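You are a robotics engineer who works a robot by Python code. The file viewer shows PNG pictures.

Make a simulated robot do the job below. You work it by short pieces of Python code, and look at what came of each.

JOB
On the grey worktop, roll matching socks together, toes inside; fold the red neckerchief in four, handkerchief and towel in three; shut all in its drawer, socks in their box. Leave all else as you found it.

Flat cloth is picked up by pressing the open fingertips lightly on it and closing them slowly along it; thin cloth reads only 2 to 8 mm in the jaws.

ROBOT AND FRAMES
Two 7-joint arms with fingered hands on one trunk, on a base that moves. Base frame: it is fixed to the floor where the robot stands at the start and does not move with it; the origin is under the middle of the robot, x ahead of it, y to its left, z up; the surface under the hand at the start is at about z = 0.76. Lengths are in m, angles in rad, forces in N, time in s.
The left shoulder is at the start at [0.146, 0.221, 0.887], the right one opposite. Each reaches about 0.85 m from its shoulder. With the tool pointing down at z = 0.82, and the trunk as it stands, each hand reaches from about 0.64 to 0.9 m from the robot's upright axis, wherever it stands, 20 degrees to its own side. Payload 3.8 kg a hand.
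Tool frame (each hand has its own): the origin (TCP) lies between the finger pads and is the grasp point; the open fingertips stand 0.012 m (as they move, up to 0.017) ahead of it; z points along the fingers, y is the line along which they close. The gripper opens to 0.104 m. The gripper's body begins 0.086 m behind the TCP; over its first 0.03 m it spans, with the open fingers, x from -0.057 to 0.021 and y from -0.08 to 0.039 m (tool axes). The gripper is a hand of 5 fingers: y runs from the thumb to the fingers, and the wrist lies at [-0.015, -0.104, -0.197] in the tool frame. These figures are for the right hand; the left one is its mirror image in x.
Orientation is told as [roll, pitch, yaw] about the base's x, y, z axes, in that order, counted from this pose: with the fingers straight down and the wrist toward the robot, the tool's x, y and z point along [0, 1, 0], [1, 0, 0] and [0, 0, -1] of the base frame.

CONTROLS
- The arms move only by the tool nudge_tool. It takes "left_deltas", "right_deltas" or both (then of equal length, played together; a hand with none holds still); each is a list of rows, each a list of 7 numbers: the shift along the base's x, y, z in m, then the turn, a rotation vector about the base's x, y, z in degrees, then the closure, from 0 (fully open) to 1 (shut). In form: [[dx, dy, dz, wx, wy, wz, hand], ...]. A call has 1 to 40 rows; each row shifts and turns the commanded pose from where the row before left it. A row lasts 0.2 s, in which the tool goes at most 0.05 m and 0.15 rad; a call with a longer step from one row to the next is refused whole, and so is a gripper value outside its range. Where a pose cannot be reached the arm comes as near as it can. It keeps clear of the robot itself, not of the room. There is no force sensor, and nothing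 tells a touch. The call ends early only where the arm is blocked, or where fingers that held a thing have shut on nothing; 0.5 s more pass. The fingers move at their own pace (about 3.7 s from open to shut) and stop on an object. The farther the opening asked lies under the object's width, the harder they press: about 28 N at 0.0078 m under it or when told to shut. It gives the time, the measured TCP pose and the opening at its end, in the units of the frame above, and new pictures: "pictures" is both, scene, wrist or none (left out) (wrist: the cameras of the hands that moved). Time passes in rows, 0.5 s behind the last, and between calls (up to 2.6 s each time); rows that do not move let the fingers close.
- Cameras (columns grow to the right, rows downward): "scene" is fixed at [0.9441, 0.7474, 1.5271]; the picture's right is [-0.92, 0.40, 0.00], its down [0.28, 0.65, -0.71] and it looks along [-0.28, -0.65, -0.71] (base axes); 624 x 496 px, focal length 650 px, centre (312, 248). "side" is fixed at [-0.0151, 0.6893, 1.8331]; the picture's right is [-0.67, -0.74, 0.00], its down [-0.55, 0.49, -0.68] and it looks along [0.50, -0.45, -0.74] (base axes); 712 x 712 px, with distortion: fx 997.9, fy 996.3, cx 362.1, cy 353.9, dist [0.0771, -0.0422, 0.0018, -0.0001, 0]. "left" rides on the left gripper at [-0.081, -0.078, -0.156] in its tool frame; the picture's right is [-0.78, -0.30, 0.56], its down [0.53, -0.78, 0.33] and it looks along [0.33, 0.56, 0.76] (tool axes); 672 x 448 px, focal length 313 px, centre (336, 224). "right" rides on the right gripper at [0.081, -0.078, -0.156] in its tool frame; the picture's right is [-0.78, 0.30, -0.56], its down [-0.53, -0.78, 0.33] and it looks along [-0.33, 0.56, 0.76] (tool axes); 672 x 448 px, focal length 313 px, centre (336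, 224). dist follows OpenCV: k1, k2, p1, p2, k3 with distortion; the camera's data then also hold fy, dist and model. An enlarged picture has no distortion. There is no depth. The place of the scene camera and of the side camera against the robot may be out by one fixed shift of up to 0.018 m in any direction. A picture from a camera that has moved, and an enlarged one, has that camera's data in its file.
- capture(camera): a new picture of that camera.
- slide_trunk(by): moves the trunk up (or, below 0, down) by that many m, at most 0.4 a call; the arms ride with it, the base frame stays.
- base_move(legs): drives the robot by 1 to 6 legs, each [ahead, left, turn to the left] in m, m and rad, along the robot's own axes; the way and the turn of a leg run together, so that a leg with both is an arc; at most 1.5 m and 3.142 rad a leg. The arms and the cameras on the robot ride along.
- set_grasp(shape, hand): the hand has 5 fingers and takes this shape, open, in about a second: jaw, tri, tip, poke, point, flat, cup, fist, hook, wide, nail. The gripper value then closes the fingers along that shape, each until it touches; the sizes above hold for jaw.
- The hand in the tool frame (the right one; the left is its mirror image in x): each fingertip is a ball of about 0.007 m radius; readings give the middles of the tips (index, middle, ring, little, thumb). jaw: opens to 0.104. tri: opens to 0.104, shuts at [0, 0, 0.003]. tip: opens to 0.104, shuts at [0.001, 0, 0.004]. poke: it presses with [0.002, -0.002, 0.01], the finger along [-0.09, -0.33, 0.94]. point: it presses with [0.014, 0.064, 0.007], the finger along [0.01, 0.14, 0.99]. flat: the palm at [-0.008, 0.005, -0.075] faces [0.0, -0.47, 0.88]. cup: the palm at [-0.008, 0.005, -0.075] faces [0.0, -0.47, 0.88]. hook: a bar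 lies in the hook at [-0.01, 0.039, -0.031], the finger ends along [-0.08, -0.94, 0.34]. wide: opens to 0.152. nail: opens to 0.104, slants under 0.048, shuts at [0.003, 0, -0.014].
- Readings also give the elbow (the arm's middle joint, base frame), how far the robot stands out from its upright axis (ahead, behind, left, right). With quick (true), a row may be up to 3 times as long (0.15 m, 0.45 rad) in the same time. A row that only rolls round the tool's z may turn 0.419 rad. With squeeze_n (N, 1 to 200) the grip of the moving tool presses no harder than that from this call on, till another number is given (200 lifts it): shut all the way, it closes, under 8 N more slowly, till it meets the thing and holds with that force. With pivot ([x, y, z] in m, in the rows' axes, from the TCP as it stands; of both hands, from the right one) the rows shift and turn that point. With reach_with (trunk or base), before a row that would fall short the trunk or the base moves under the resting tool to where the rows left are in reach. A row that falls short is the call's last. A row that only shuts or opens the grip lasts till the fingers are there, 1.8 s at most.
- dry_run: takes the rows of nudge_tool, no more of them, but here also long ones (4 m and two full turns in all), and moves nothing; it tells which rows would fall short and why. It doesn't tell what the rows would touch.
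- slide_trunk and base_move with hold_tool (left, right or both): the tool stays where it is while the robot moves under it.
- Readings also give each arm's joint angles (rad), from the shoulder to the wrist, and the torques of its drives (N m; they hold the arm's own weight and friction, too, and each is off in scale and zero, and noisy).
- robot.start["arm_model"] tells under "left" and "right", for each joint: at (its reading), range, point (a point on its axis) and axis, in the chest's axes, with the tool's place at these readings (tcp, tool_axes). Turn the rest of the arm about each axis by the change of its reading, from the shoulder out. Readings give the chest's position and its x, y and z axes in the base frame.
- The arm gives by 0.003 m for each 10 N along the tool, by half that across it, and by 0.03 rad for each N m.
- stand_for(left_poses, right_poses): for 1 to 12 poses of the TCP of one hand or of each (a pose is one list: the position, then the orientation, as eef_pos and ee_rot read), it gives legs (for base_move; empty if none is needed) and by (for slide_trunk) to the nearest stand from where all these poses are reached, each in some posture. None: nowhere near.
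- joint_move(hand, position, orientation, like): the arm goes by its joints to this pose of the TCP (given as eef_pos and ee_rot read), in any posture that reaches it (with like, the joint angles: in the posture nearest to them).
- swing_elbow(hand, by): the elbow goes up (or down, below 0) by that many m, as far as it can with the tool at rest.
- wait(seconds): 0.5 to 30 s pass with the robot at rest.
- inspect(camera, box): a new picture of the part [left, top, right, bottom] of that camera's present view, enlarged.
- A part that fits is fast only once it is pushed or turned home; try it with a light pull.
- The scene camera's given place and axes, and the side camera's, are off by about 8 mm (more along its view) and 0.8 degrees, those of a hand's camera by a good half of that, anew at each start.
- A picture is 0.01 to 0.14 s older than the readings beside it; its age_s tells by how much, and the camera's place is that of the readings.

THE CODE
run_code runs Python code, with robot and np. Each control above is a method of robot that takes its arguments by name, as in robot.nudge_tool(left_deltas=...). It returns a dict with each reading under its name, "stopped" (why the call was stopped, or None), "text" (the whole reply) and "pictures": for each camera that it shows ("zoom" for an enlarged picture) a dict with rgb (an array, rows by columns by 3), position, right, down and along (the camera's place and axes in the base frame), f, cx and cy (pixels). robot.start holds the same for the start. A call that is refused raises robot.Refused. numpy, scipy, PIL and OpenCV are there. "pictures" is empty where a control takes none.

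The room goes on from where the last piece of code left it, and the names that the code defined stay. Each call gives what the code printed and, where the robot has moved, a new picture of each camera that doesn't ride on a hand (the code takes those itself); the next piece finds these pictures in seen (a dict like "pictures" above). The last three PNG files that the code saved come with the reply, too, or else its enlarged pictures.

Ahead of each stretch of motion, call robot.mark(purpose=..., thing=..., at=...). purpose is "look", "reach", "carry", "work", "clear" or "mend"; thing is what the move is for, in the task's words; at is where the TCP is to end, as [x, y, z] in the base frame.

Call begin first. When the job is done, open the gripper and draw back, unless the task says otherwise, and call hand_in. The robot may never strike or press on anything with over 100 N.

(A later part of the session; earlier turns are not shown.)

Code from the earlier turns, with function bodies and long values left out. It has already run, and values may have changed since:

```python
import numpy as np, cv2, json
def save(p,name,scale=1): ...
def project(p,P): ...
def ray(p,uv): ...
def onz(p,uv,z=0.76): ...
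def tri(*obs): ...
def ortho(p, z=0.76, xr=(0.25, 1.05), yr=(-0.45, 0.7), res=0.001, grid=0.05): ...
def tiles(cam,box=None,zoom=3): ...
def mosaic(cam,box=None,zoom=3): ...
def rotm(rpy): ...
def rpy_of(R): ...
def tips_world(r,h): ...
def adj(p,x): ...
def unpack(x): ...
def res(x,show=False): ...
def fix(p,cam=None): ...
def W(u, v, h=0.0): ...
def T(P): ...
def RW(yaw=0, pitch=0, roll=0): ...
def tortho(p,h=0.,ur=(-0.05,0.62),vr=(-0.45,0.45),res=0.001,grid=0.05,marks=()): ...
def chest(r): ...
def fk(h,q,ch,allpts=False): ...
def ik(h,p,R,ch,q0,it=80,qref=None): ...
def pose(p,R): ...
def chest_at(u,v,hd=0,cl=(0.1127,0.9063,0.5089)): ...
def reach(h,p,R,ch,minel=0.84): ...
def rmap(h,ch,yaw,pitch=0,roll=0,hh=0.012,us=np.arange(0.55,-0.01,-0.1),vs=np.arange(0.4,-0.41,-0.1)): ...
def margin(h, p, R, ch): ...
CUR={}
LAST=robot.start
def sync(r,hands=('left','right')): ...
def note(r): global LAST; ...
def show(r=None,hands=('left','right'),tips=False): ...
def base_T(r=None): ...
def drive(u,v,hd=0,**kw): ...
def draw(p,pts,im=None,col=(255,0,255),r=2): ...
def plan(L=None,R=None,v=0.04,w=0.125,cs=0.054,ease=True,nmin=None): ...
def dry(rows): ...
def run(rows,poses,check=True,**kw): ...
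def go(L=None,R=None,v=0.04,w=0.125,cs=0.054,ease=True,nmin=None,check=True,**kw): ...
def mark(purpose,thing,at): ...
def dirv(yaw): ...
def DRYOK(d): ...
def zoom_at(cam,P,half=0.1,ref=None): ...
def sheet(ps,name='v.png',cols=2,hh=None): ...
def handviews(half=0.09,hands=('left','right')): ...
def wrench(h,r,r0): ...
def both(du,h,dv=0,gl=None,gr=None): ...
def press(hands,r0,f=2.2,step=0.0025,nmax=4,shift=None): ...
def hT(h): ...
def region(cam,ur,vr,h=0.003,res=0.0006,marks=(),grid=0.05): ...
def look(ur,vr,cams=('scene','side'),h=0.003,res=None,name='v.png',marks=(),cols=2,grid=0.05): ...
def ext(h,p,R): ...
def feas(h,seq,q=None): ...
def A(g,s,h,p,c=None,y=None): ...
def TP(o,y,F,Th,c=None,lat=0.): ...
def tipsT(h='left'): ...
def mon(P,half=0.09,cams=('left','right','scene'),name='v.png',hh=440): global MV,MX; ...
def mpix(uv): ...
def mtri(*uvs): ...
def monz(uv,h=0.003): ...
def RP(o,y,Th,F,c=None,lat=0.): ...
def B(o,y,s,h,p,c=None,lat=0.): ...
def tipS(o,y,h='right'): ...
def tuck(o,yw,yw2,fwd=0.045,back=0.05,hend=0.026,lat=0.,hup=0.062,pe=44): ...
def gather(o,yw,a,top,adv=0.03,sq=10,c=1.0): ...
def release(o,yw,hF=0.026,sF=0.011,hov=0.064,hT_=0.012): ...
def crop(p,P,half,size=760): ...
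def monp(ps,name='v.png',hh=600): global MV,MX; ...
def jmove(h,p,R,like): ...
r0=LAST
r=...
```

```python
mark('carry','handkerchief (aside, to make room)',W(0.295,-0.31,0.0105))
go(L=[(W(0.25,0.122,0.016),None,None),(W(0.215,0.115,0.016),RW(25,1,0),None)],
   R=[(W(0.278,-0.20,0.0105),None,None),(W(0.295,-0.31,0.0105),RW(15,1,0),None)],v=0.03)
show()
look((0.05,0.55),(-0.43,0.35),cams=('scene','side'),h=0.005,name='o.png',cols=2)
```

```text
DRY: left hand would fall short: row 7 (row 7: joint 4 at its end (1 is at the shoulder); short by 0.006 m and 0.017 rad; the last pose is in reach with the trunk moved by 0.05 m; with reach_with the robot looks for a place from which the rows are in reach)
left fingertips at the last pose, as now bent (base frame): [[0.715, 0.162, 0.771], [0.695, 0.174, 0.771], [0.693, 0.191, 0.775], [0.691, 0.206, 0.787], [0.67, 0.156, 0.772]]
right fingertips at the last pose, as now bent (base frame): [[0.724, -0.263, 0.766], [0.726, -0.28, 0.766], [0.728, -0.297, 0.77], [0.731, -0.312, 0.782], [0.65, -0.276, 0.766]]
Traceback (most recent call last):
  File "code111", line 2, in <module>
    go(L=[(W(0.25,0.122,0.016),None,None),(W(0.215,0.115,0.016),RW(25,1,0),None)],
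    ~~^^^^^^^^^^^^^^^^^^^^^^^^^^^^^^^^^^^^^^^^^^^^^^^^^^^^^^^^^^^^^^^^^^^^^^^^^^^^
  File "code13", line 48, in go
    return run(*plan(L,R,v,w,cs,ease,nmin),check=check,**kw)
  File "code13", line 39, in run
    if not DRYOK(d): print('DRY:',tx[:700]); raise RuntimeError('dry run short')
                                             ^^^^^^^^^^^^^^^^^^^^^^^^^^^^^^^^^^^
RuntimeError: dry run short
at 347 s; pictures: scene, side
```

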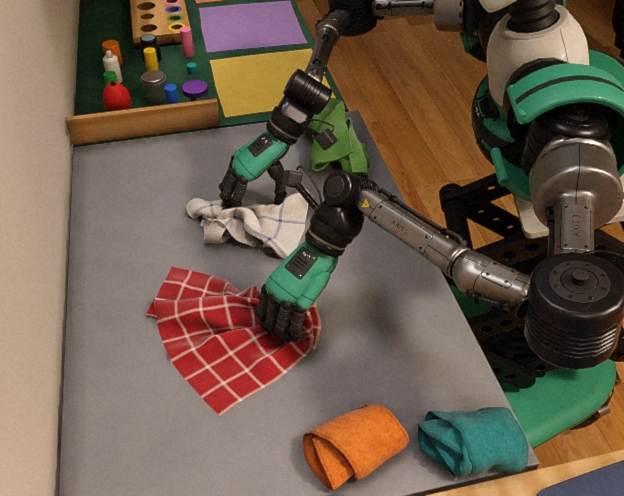

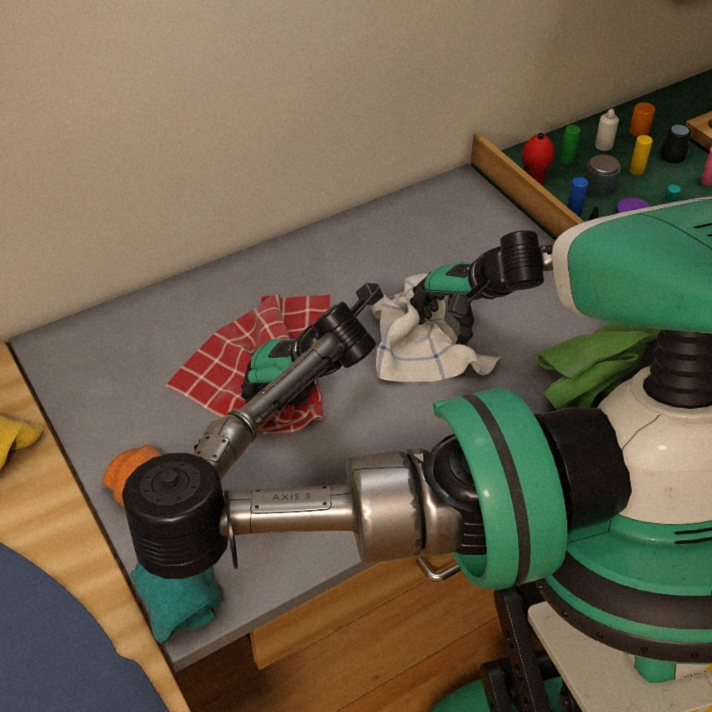

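```python
go(L=[(W(0.255,0.122,0.016),None,None),(W(0.235,0.118,0.016),RW(27,1,0),None)],
   R=[(W(0.278,-0.20,0.0105),None,None),(W(0.295,-0.31,0.0105),RW(15,1,0),None)],v=0.03)
show()
look((0.05,0.55),(-0.43,0.35),cams=('scene','side'),h=0.005,name='o.png',cols=2)
```

```text
t 348.9 stopped None
l T [0.2342 0.118  0.0167] err [-0.8  0.2  0.7] rot 0.5 w 0.0239 c 0.50 q [ 1.88  1.51 -1.76  2.46  0.77 -1.56  1.74] tq [7.08, -0.4, 5.22, -0.46, -0.14, -0.23, 0.04] elbow [-0.01  0.38  0.25]
r T [ 0.2946 -0.3091  0.0123] err [-0.2  0.9  1.8] rot 0.4 w 0.0604 c 0.42 q [ 1.71  0.76 -1.51  1.76  1.09 -0.96  0.59] tq [14.2, 1.83, 6.51, -0.01, -0.44, 0.2, -0.19] elbow [-0.07 -0.55  0.22]
at 349 s; pictures: scene, side, o.png
```

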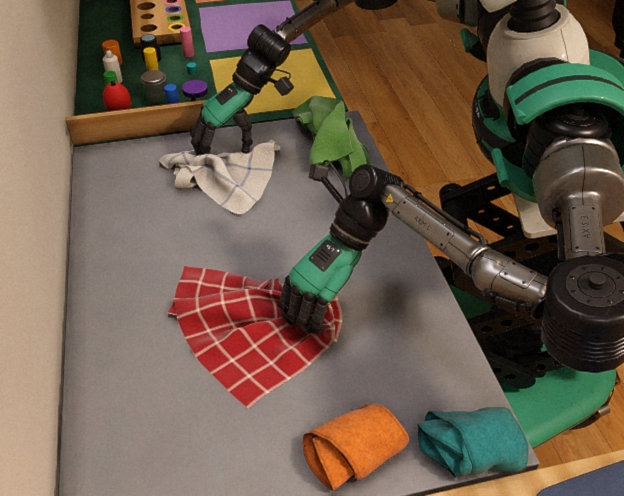

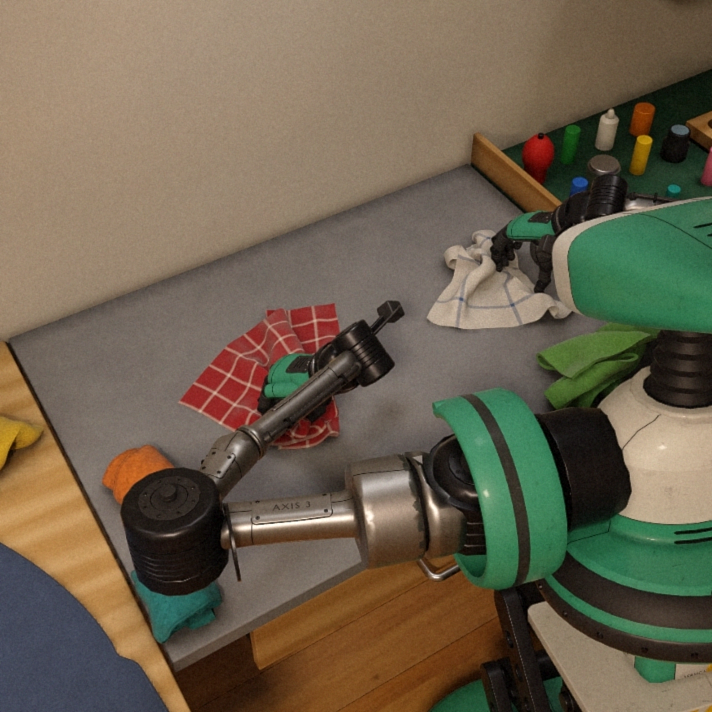

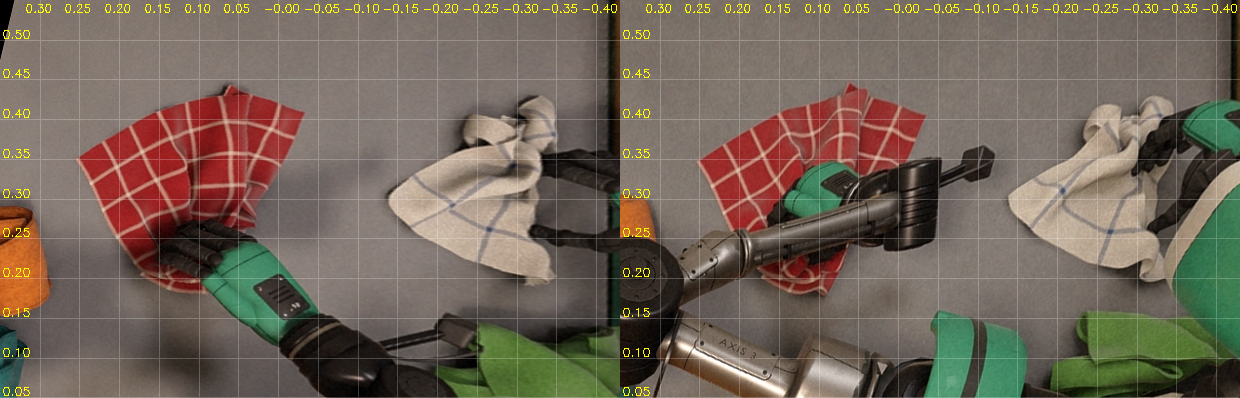

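```python
mark('reach','red neckerchief corners',W(0.345,0.205,0.06))
go(L=[(W(0.236,0.118,0.022),None,0.33),(W(0.25,0.13,0.075),RW(15,1,0),0.36),(W(0.34,0.205,0.075),RW(-66,1,0),0.45)],
   R=[(W(0.295,-0.309,0.02),None,None),(W(0.30,-0.305,0.075),RW(25,1,0),0.45),(W(0.345,-0.305,0.085),RW(58,1,0),0.45)],v=0.035,w=0.14,cs=0.07)
drive(-0.28,0.07,0,hold_tool='left')
show()
look((0.15,0.5),(-0.1,0.3),cams=('scene','side'),h=0.002,name='o.png',cols=2)
```

```text
leg [-0.026  0.149  0.265] base (array([-0.2831,  0.0704]), np.float64(-0.12053609186789997)) None
t 356.8 stopped None
l T [0.3404 0.2046 0.0739] err [0. 0. 0.] rot 0.0 w 0.0581 c 0.45 q [ 2.03  0.81 -1.75  1.48  2.05 -0.95 -0.62] tq [17.54, -1.05, 9.59, -1.34, 0.22, 0.61, 0.09] elbow [0.03 0.48 0.29]
r T [0.377  0.0156 0.0843] err [0. 0. 0.] rot 0.0 w 0.0566 c 0.45 q [ 1.75  0.49 -1.29  1.16  1.79 -1.2  -0.68] tq [19.13, 0.83, 7.24, 1.28, 0.44, 0.56, -0.09] elbow [ 0.08 -0.26  0.23]
at 357 s; pictures: scene, side, o.png
```

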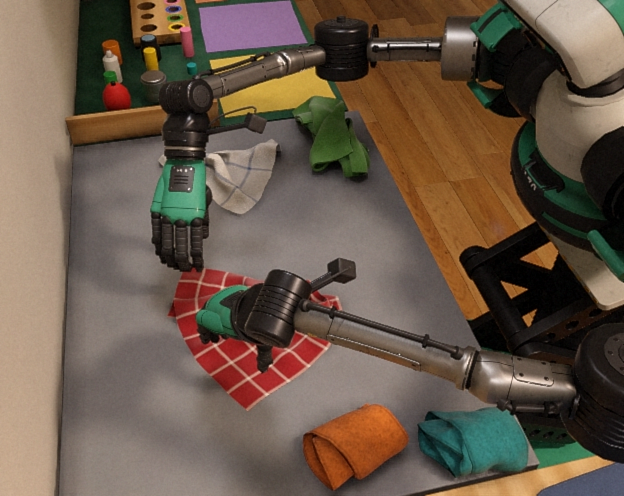

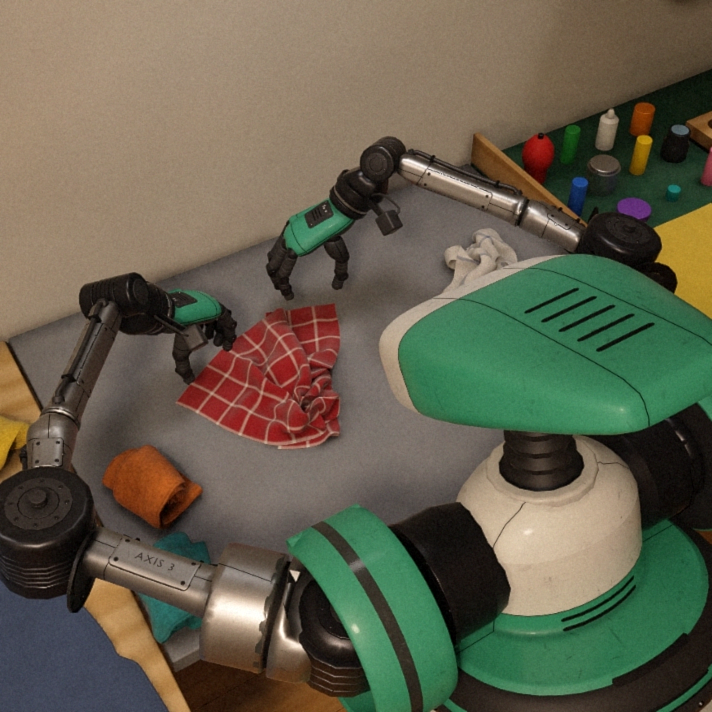

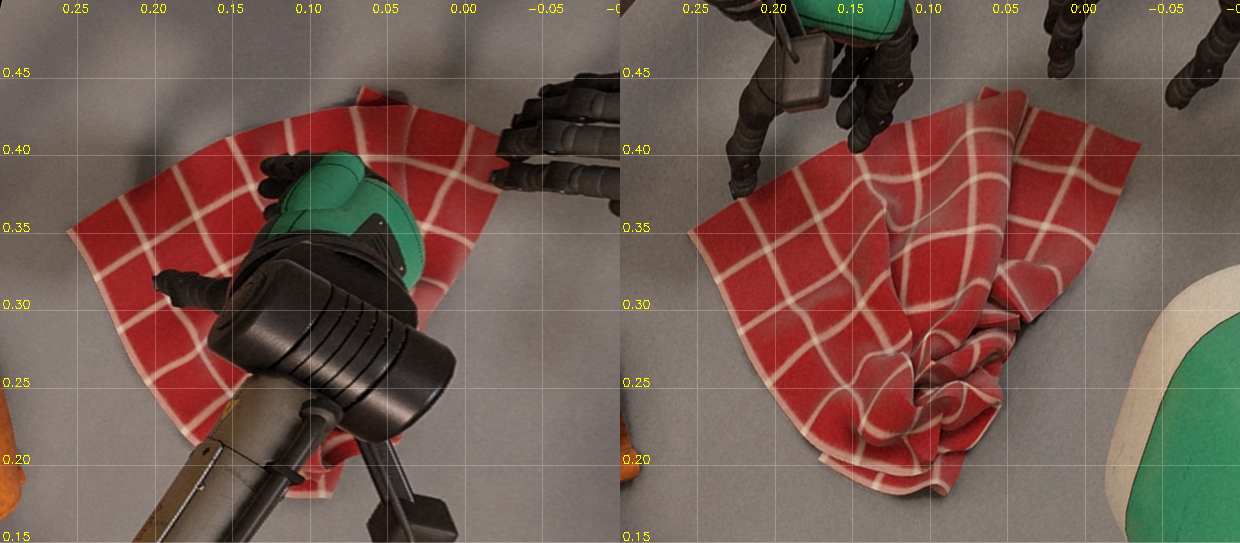

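```python
def wd(c): return 0.104*(1-c)
def thumbP(u,v,h,yaw,pitch,c,roll=0):
    R=RW(yaw,pitch,roll); return (W(u,v,h)-R@np.array([0,-(wd(c)/2+0.008),0.003]),R,c)
def fingP(u,v,h,yaw,pitch,c,roll=0):
    R=RW(yaw,pitch,roll); return (W(u,v,h)-R@np.array([0,(wd(c)/2+0.007),0.004]),R,c)
def d2(a): return np.array([np.cos(np.radians(a)),np.sin(np.radians(a))])
look((0.25,0.48),(-0.08,0.3),cams=('left','right'),h=0.002,name='o.png',cols=2)
```

```text
at 357 s; pictures: o.png
```

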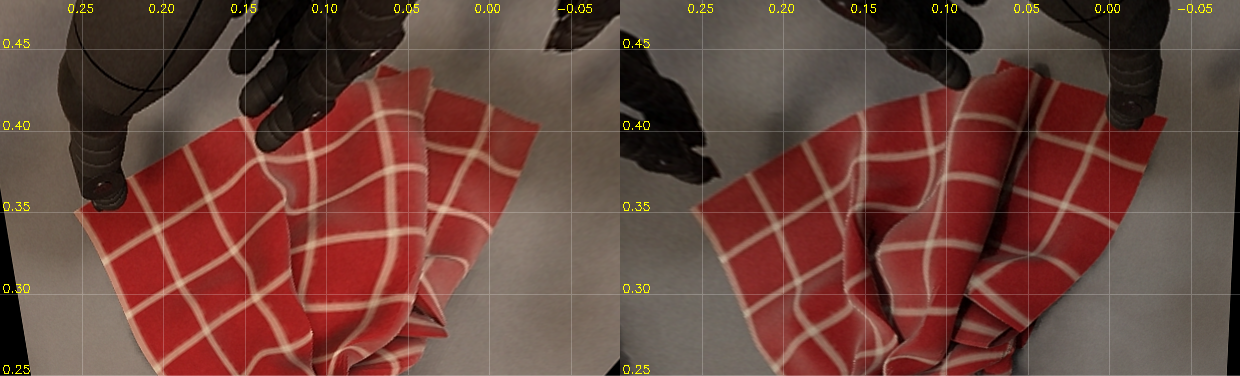

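```python
mark('reach','red neckerchief corners',thumbP(0.3405,0.2315,0.005,-60,1,0.47)[0])
r0=go(L=[thumbP(0.3405,0.2315,0.03,-60,1,0.47),thumbP(0.3405,0.2315,0.013,-60,1,0.47)],R=[thumbP(0.393,-0.014,0.03,71,14,0.47),thumbP(0.393,-0.014,0.013,71,14,0.47)],v=0.025,squeeze_n=200)
r=go(L=[thumbP(0.3405,0.2315,0.005,-60,1,0.47)],R=[thumbP(0.393,-0.014,0.005,71,14,0.47)],v=0.01)
print(wrench('left',r,r0).round(1),wrench('right',r,r0).round(1)); show(); print(tipsT('left').round(4)); print(tipsT('right').round(4))
sheet(handviews(0.08),'v.png',cols=2,hh=420)
```

```text
[-0.4  0.2  4.3] [-1.1 -1.3  5.2]
t 358.8 stopped None
l T [0.3576 0.1997 0.0113] err [-0.8 -0.9  2.7] rot 0.3 w 0.0551 c 0.47 q [ 1.93  0.76 -1.81  1.43  1.98 -0.78 -0.56] tq [16.16, -1.39, 6.92, -1.67, -0.03, 0.27, 0.07] elbow [0.04 0.47 0.27]
r T [0.404  0.0172 0.0198] err [-0.1 -0.8  3.3] rot 0.0 w 0.0543 c 0.47 q [ 1.53  0.5  -1.18  1.07  1.87 -0.99 -0.92] tq [15.78, 0.8, 4.79, 1.84, 0.15, 0.38, -0.17] elbow [ 0.07 -0.26  0.18]
[[0.3701 0.1674 0.0077]
 [0.3842 0.1751 0.0077]
 [0.3991 0.1832 0.0116]
 [0.4119 0.189  0.0245]
 [0.3402 0.2314 0.0075]]
[[ 0.4098  0.0522  0.0238]
 [ 0.4252  0.0477  0.0244]
 [ 0.4417  0.0401  0.029 ]
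 [ 0.4554  0.0335  0.0419]
 [ 0.3931 -0.0143  0.0087]]
at 359 s; pictures: scene, side, v.png
```

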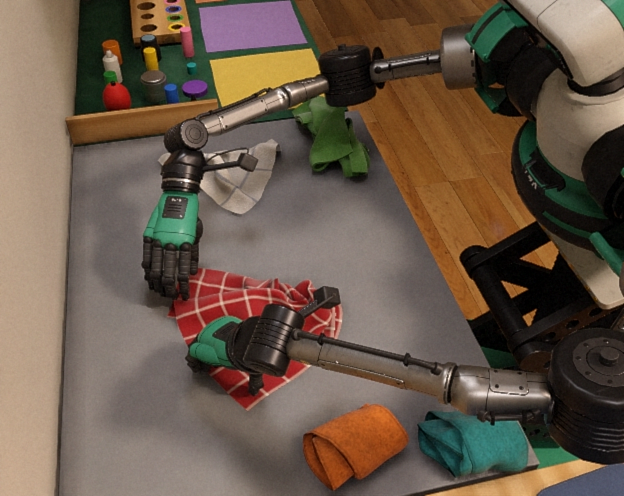

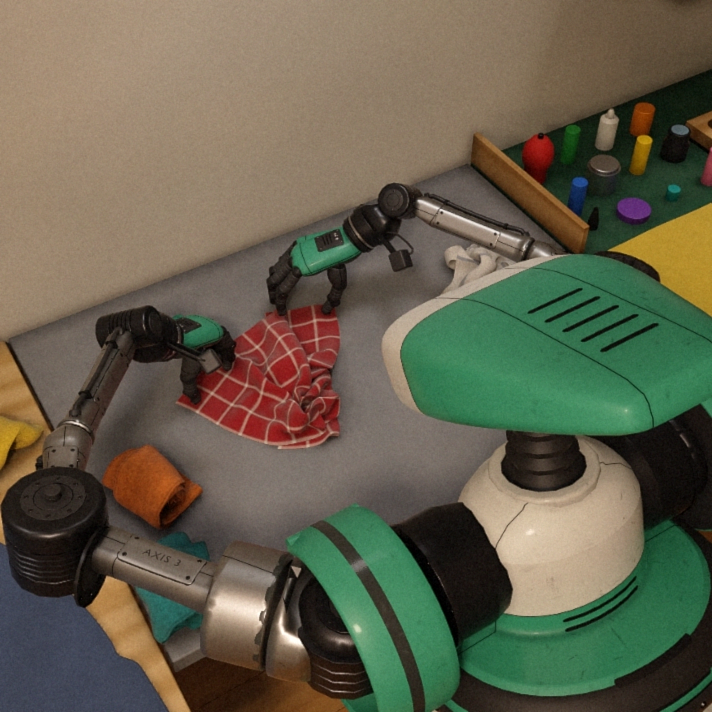

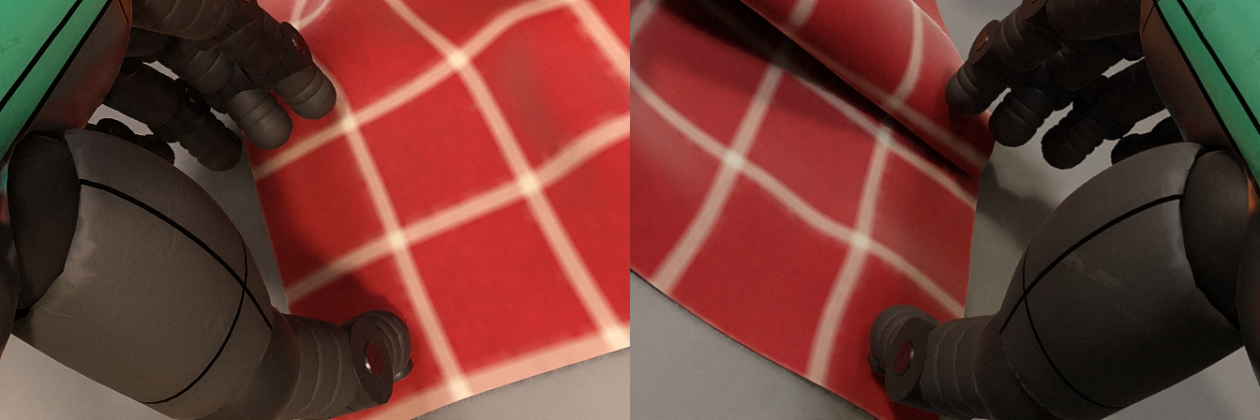

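```python
go(L=[thumbP(0.3405,0.2315,0.005,-60,1,1.0)],cs=0.045,squeeze_n=200)
show(hands=('left',))
mark('work','red neckerchief: straighten its hem',W(0.365,0.268,0.028))
r=go(L=[(W(0.348,0.232,0.02),None,None),(W(0.365,0.268,0.028),RW(-78,1,0),None)],v=0.02)
show()
sheet(handviews(0.1)+[zoom_at('side',W(0.33,0.12,0),0.24)],'v.png',cols=3,hh=420)
```

```text
t 361.8 stopped None
l T [0.3436 0.2247 0.0105] err [-0.8  0.3  2.4] rot 0.1 w 0.0076 c 1.00 q [ 1.93  0.85 -1.8   1.5   1.97 -0.8  -0.58] tq [16.36, -0.29, 7.39, -1.01, 0.04, 0.16, -0.01] elbow [0.03 0.49 0.26]
t 363.3 stopped None
l T [0.3642 0.2679 0.0291] err [-0.8  0.   1.1] rot 0.4 w 0.0019 c 1.00 q [ 1.87  0.76 -1.67  1.15  2.21 -1.14 -1.14] tq [18.51, -0.83, 8.46, -1.3, 0.31, 0.31, 0.13] elbow [0.04 0.47 0.26]
r T [0.4039 0.0176 0.0205] err [-0.1 -0.3  4. ] rot 0.1 w 0.0562 c 0.47 q [ 1.54  0.5  -1.18  1.08  1.87 -0.99 -0.92] tq [16.02, 1.73, 4.38, 1.09, -0.19, 0.16, -0.19] elbow [ 0.07 -0.27  0.18]
at 364 s; pictures: scene, side, v.png
```

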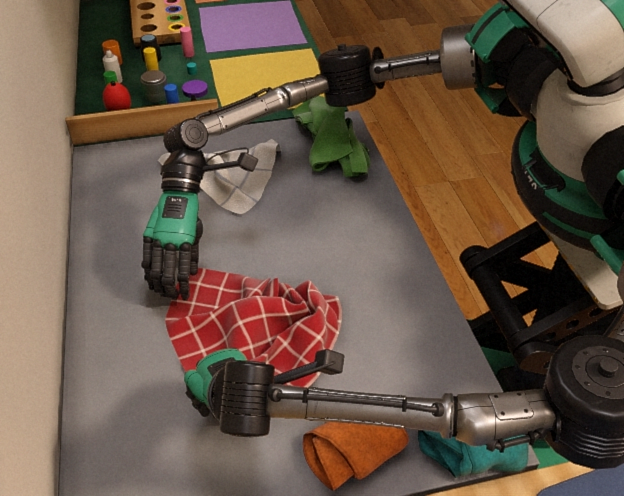

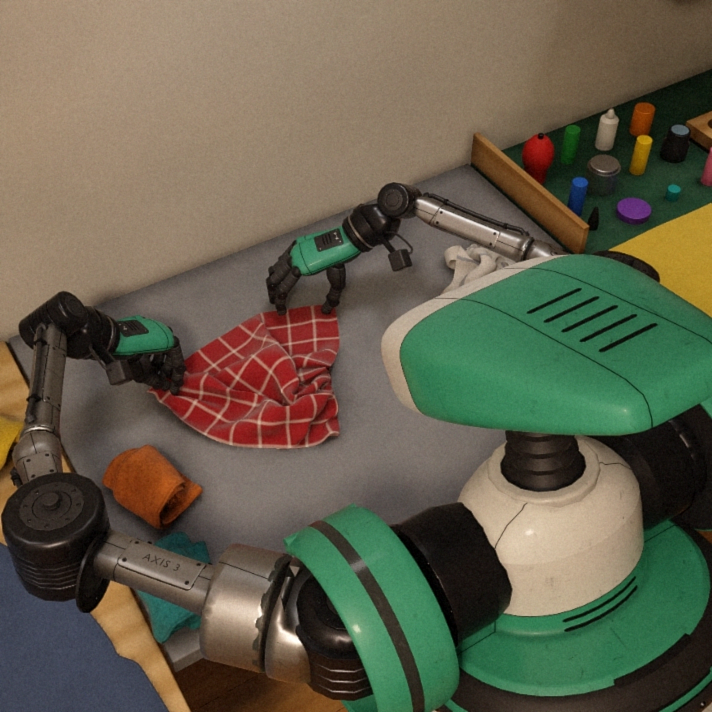

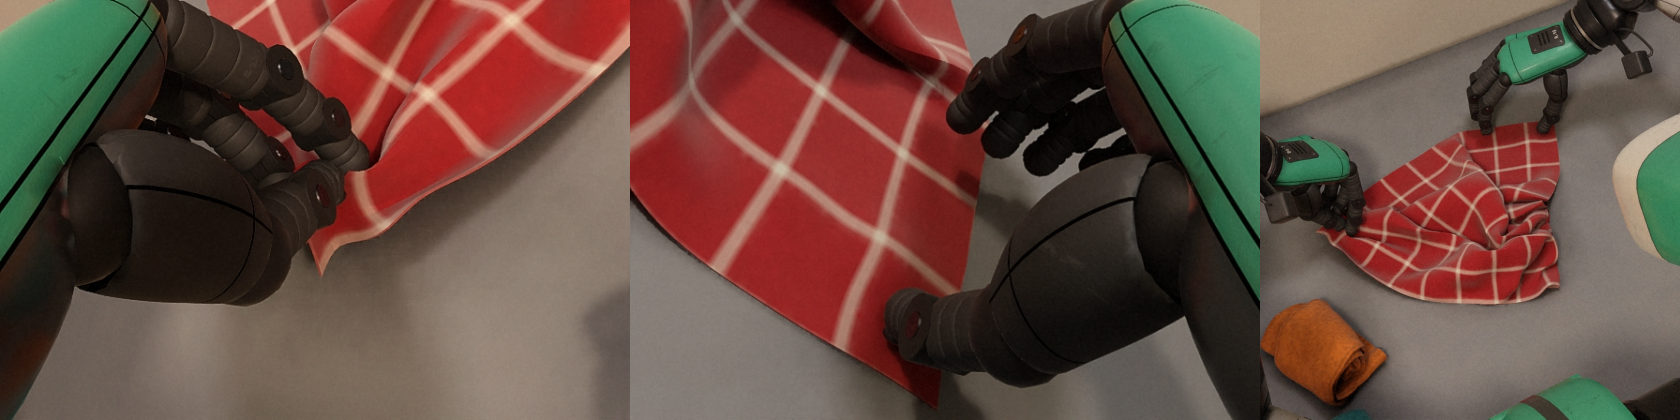

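```python
mark('reach','red neckerchief corner',W(0.408,0.03,0.009))
r0=LAST
r=go(R=[thumbP(0.393,-0.014,0.005,71,1,0.47)],w=0.08)
print(wrench('right',r,r0).round(1)); print(tipsT('right').round(4))
m=np.array([0.393,-0.014])+0.03*d2(71)
go(R=[thumbP(m[0],m[1],0.005,71,1,1.0)],cs=0.045,squeeze_n=200)
show(hands=('right',))
mark('work','red neckerchief: lift and spread it',W(0.38,-0.04,0.45))
go(R=[(W(0.40,0.02,0.03),RW(75,1,0),None)],v=0.015)
show()
sheet(handviews(0.1)+[zoom_at('side',W(0.33,0.12,0),0.24)],'v.png',cols=3,hh=420)
```

```text
[ 0.6 -0.2  0.2]
[[ 0.4105  0.0549  0.0081]
 [ 0.4259  0.0505  0.0085]
 [ 0.4428  0.044   0.0135]
 [ 0.4574  0.0401  0.0266]
 [ 0.3932 -0.0157  0.0087]]
STOPPED stopped in row 1 (right hand): the held thing left the tool; the commanded pose is now the measured one
Traceback (most recent call last):
  File "code117", line 6, in <module>
    go(R=[thumbP(m[0],m[1],0.005,71,1,1.0)],cs=0.045,squeeze_n=200)
    ~~^^^^^^^^^^^^^^^^^^^^^^^^^^^^^^^^^^^^^^^^^^^^^^^^^^^^^^^^^^^^^
  File "code13", line 48, in go
    return run(*plan(L,R,v,w,cs,ease,nmin),check=check,**kw)
  File "code13", line 45, in run
    print('STOPPED',r['stopped']); sync(r,list(rows)); raise RuntimeError('stopped')
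                                                       ^^^^^^^^^^^^^^^^^^^^^^^^^^^^^
RuntimeError: stopped
at 366 s; pictures: scene, side
```

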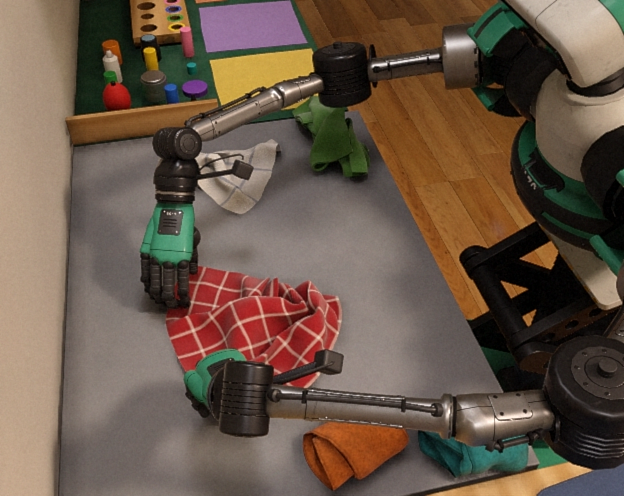

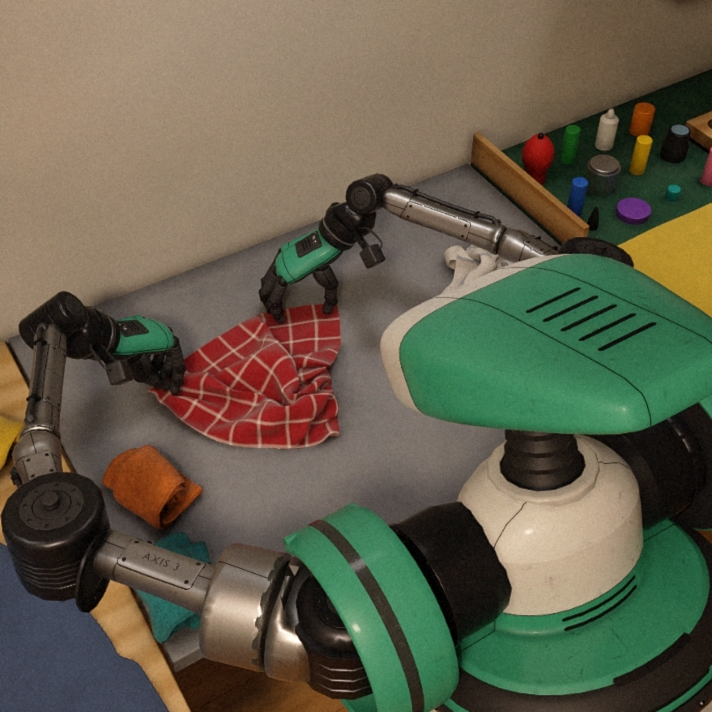

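```python
show(); print(tipsT('right').round(4)); print(CUR['right'][2])
sheet(handviews(0.08),'v.png',cols=2,hh=420)
```

```text
t 366.2 stopped stopped in row 1 (right hand): the held thing left the tool; the commanded pose is now the measured one
l T [0.3648 0.2675 0.0286] err [-0.3 -0.5  0.6] rot 0.3 w 0.0015 c 1.00 q [ 1.87  0.76 -1.67  1.15  2.21 -1.14 -1.14] tq [19.63, -0.07, 8.16, -1.18, 0.41, 0.12, 0.13] elbow [0.04 0.47 0.26]
r T [0.4048 0.0199 0.012 ] err [0. 0. 0.] rot 0.0 w 0.0562 c 1.00 q [ 1.65  0.38 -1.29  0.97  1.73 -1.11 -0.79] tq [18.75, 1.21, 6.06, 2.1, 0.42, 0.51, -0.14] elbow [ 0.09 -0.23  0.2 ]
[[ 0.4099  0.054   0.0085]
 [ 0.4266  0.0483  0.0091]
 [ 0.4425  0.0428  0.0129]
 [ 0.4573  0.0398  0.0245]
 [ 0.3926 -0.0164  0.0082]]
1.0
at 366 s; pictures: v.png
```

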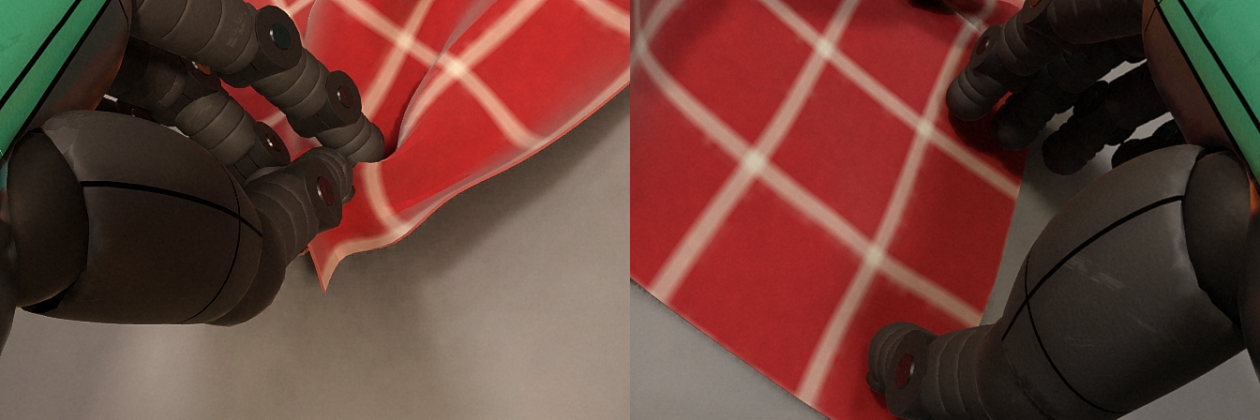

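```python
CUR['right'][2]=0.47
r0=LAST
r=go(R=[thumbP(0.393,-0.015,0.0055,71,0,0.47)],v=0.01)
print(wrench('right',r,r0).round(1)); print(tipsT('right').round(4))
m=np.array([0.393,-0.015])+0.03*d2(71)
go(R=[thumbP(m[0],m[1],0.0055,71,0,1.0)],cs=0.045,squeeze_n=200)
show(hands=('right',))
mark('work','red neckerchief: lift and spread it',W(0.38,-0.04,0.45))
go(R=[(W(0.40,0.02,0.03),RW(75,1,0),None)],v=0.015)
show()
sheet(handviews(0.1)+[zoom_at('side',W(0.33,0.12,0),0.24)],'v.png',cols=3,hh=420)
```

```text
[-0.6 -0.2  4.8]
[[ 0.4107  0.0536  0.0067]
 [ 0.4269  0.0481  0.0073]
 [ 0.4419  0.0428  0.0117]
 [ 0.4574  0.0398  0.0234]
 [ 0.393  -0.0163  0.0085]]
t 371.4 stopped None
r T [0.4054 0.0212 0.0104] err [0.1 0.2 1.9] rot 0.6 w 0.0091 c 1.00 q [ 1.65  0.37 -1.29  0.95  1.73 -1.11 -0.8 ] tq [17.31, 1.41, 4.49, 0.88, -0.27, 0.23, -0.17] elbow [ 0.09 -0.23  0.2 ]
t 372.4 stopped None
l T [0.3648 0.2677 0.029 ] err [-0.2 -0.3  1. ] rot 0.3 w 0.0015 c 1.00 q [ 1.87  0.76 -1.67  1.15  2.21 -1.14 -1.14] tq [18.88, -0.08, 8.16, -1.31, 0.35, 0.26, 0.08] elbow [0.04 0.47 0.26]
r T [0.4002 0.0197 0.0297] err [ 0.2 -0.3 -0.3] rot 0.1 w 0.0065 c 1.00 q [ 1.67  0.37 -1.26  0.95  1.76 -1.18 -0.86] tq [20.39, 0.47, 6.28, 1.72, 0.52, 0.37, -0.05] elbow [ 0.09 -0.23  0.21]
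at 373 s; pictures: scene, side, v.png
```

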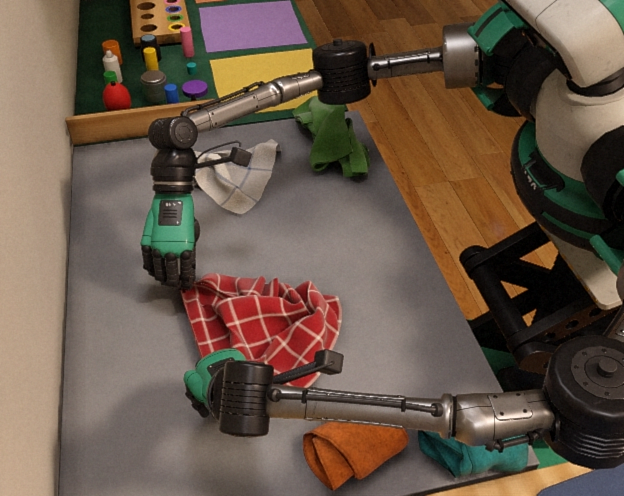

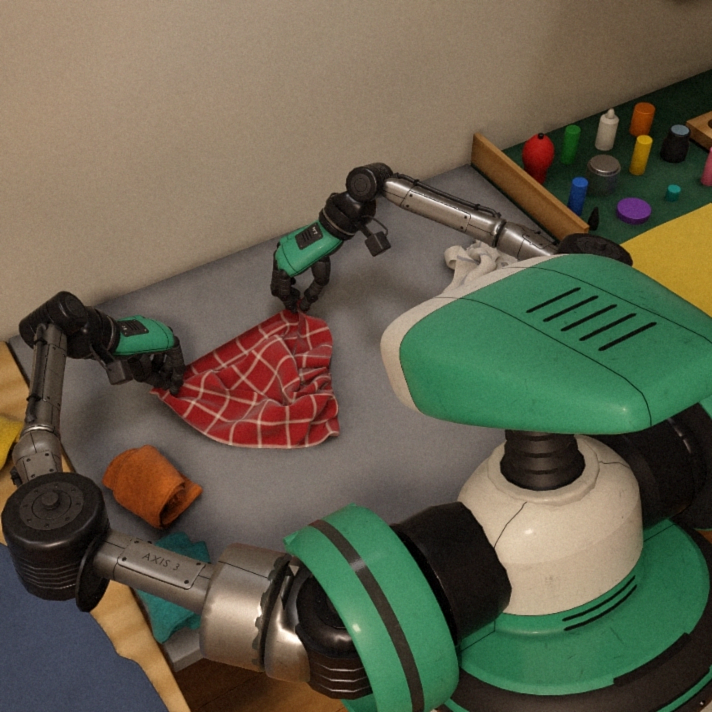

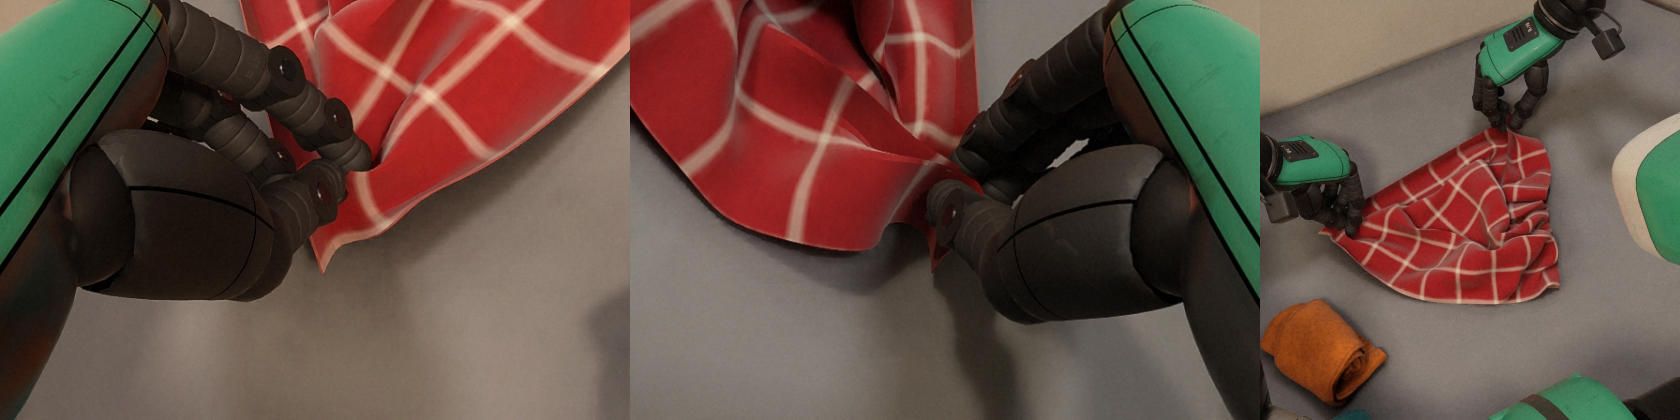

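```python
def PH(u,h,roll=0,vc=0.075,half=0.125,yaw=82,pitch=0,c=None,du=0):
    return (W(u+du,vc+half,h),RW(-yaw,pitch,roll),c),(W(u-du,vc-half,h),RW(yaw,pitch,-roll),c)
def go2(ps,dryonly=False,**kw):
    L=[p[0] for p in ps]; R=[p[1] for p in ps]
    if dryonly:
        rows,poses=plan(L,R,kw.get('v',0.04),kw.get('w',0.125)); d=dry(rows); print(len(rows['left']),DRYOK(d),d['text'][:600] if not DRYOK(d) else ''); return
    return go(L=L,R=R,**kw)
up=[PH(0.37,0.12,12,vc=0.11),PH(0.35,0.30,38,vc=0.08),PH(0.35,0.46,55)]
go2(up,dryonly=True)
go2(up+[PH(0.33,0.39,45),PH(0.11,0.21,0),PH(0.18,0.13,0),PH(0.30,0.02,0)],dryonly=True)
go2(up+[PH(0.33,0.39,45),PH(0.07,0.21,-10),PH(0.14,0.13,0),PH(0.26,0.02,0)],dryonly=True)
print([ (j['range']) for j in robot.start['arm_model']['left']['joints']] if 'joints' in robot.start['arm_model']['left'] else robot.start['arm_model']['left'].keys())
```

```text
13 True 
30 True 
31 True 
dict_keys(['at', 'range', 'point', 'axis', 'slides', 'tcp', 'tool_axes'])
at 373 s; pictures: scene, side
```

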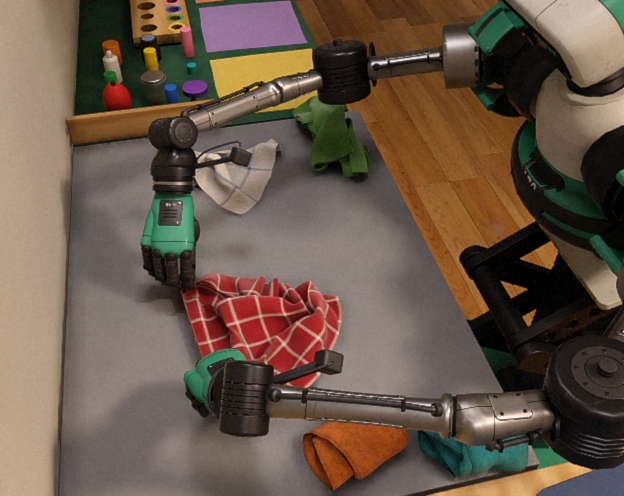

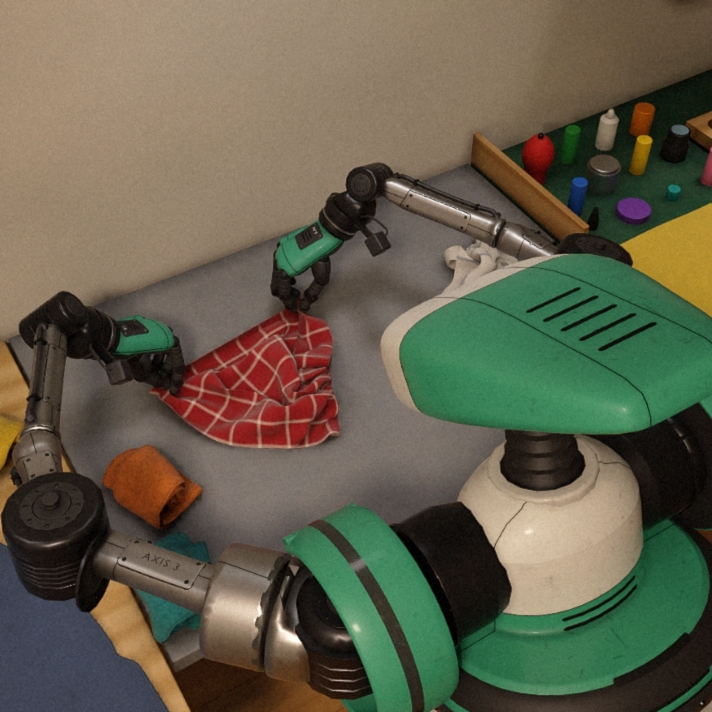

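```python
up=[PH(0.38,0.12,12,vc=0.115),PH(0.39,0.30,40,vc=0.08),PH(0.42,0.45,60)]
go2(up,v=0.04)
show()
sheet([zoom_at(c,W(0.42,0.075,0.22),0.32) for c in('scene','side')],'v.png',cols=2,hh=600)
sheet([robot.capture(camera=c)['pictures'][c] for c in('left','right')],'h.png',cols=2,hh=400)
```

```text
t 376.2 stopped None
l T [0.4192 0.199  0.4512] err [-1.  -0.9  1.2] rot 0.3 w 0.0011 c 1.00 q [ 2.44  0.68 -1.5   1.32  1.74 -0.94 -1.05] tq [16.71, -1.42, 8.14, -3.07, -0.19, 0.92, 0.09] elbow [0.02 0.45 0.39]
r T [ 0.4203 -0.0502  0.4502] err [ 0.2 -0.3  0.2] rot 0.4 w 0.0023 c 1.00 q [ 2.19  0.61 -1.1   1.32  1.45 -1.12 -1.04] tq [16.31, 0.21, 6.21, -0.26, -0.34, 1.08, -0.02] elbow [ 0.05 -0.29  0.35]
at 377 s; pictures: scene, side, v.png, h.png
```

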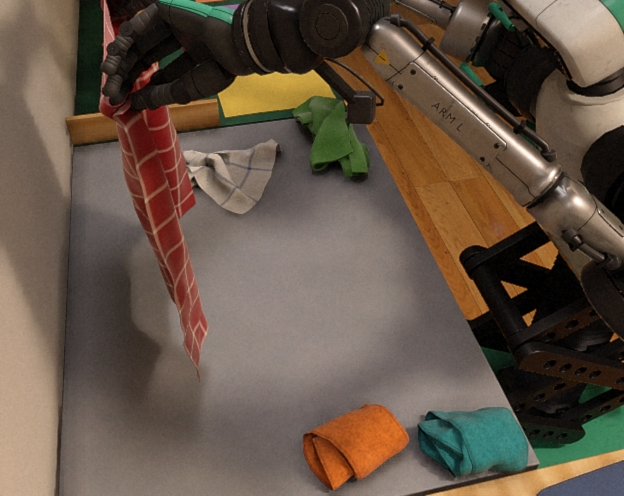

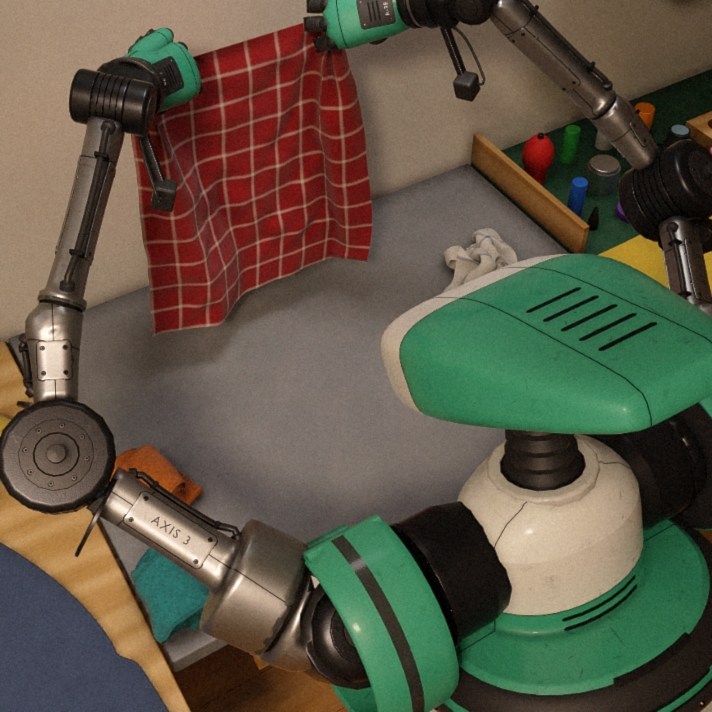

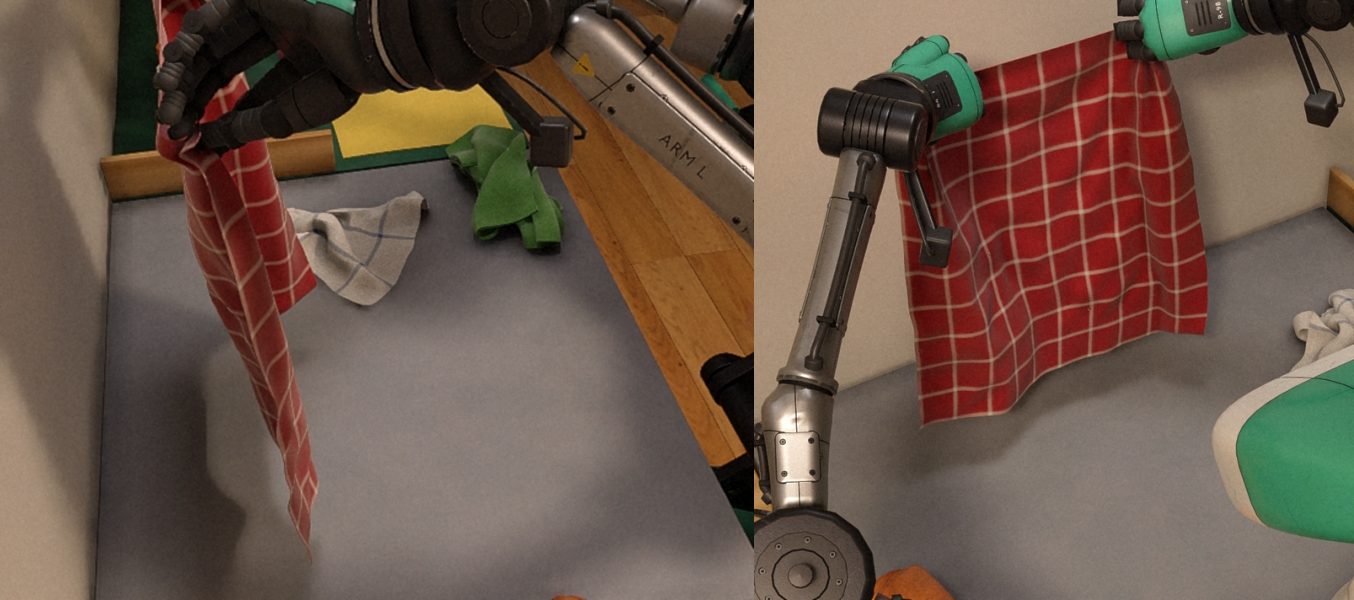

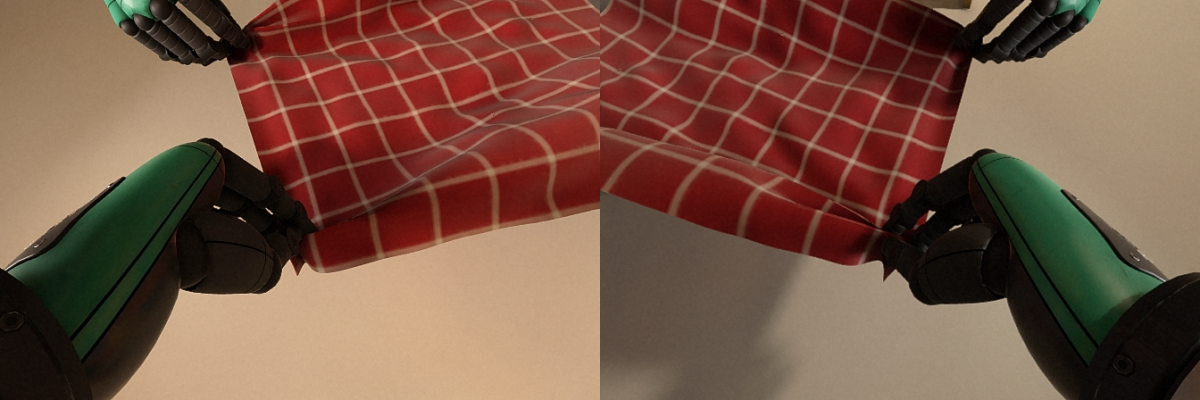

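```python
mon(W(0.42,0.075,0.22),0.32,cams=('scene','side'),hh=600,name='tmp.png')
print(mtri((311,562),(921,428)),mtri((317,285),(1204,333)))
mark('work','red neckerchief: lay its free half down',W(0.09,0.08,0.2))
dn=[PH(0.405,0.395,54,vc=0.078),PH(0.26,0.30,30,vc=0.08),PH(0.09,0.205,-3,vc=0.08)]
go2(dn,v=0.03)
show()
look((0.0,0.45),(-0.2,0.35),cams=('scene','side'),h=0.002,name='o.png',cols=2)
sheet([robot.capture(camera=c)['pictures'][c] for c in('left','right')],'h.png',cols=2,hh=400)
```

```text
(array([0.4009, 0.256 , 0.0882]), [0.0012, 0.0012]) (array([ 0.3552, -0.0742,  0.1035]), [0.0027, 0.0027])
t 382.2 stopped None
l T [0.09   0.2047 0.2066] err [-0.1 -0.3  1.6] rot 0.4 w 0.0011 c 1.00 q [ 2.34  1.28 -1.57  2.25  2.26 -1.25 -0.42] tq [9.3, -2.6, 6.39, -2.76, 0.15, 0.29, 0.06] elbow [-0.09  0.56  0.31]
r T [ 0.0898 -0.0447  0.2051] err [-0.1  0.3  0.1] rot 0.2 w 0.0008 c 1.00 q [ 1.83  1.19 -1.03  2.26  2.12 -1.35 -0.27] tq [9.72, 1.15, 6.04, -2.3, 0.2, 0.53, -0.13] elbow [-0.06 -0.41  0.27]
at 383 s; pictures: scene, side, tmp.png, o.png, h.png
```

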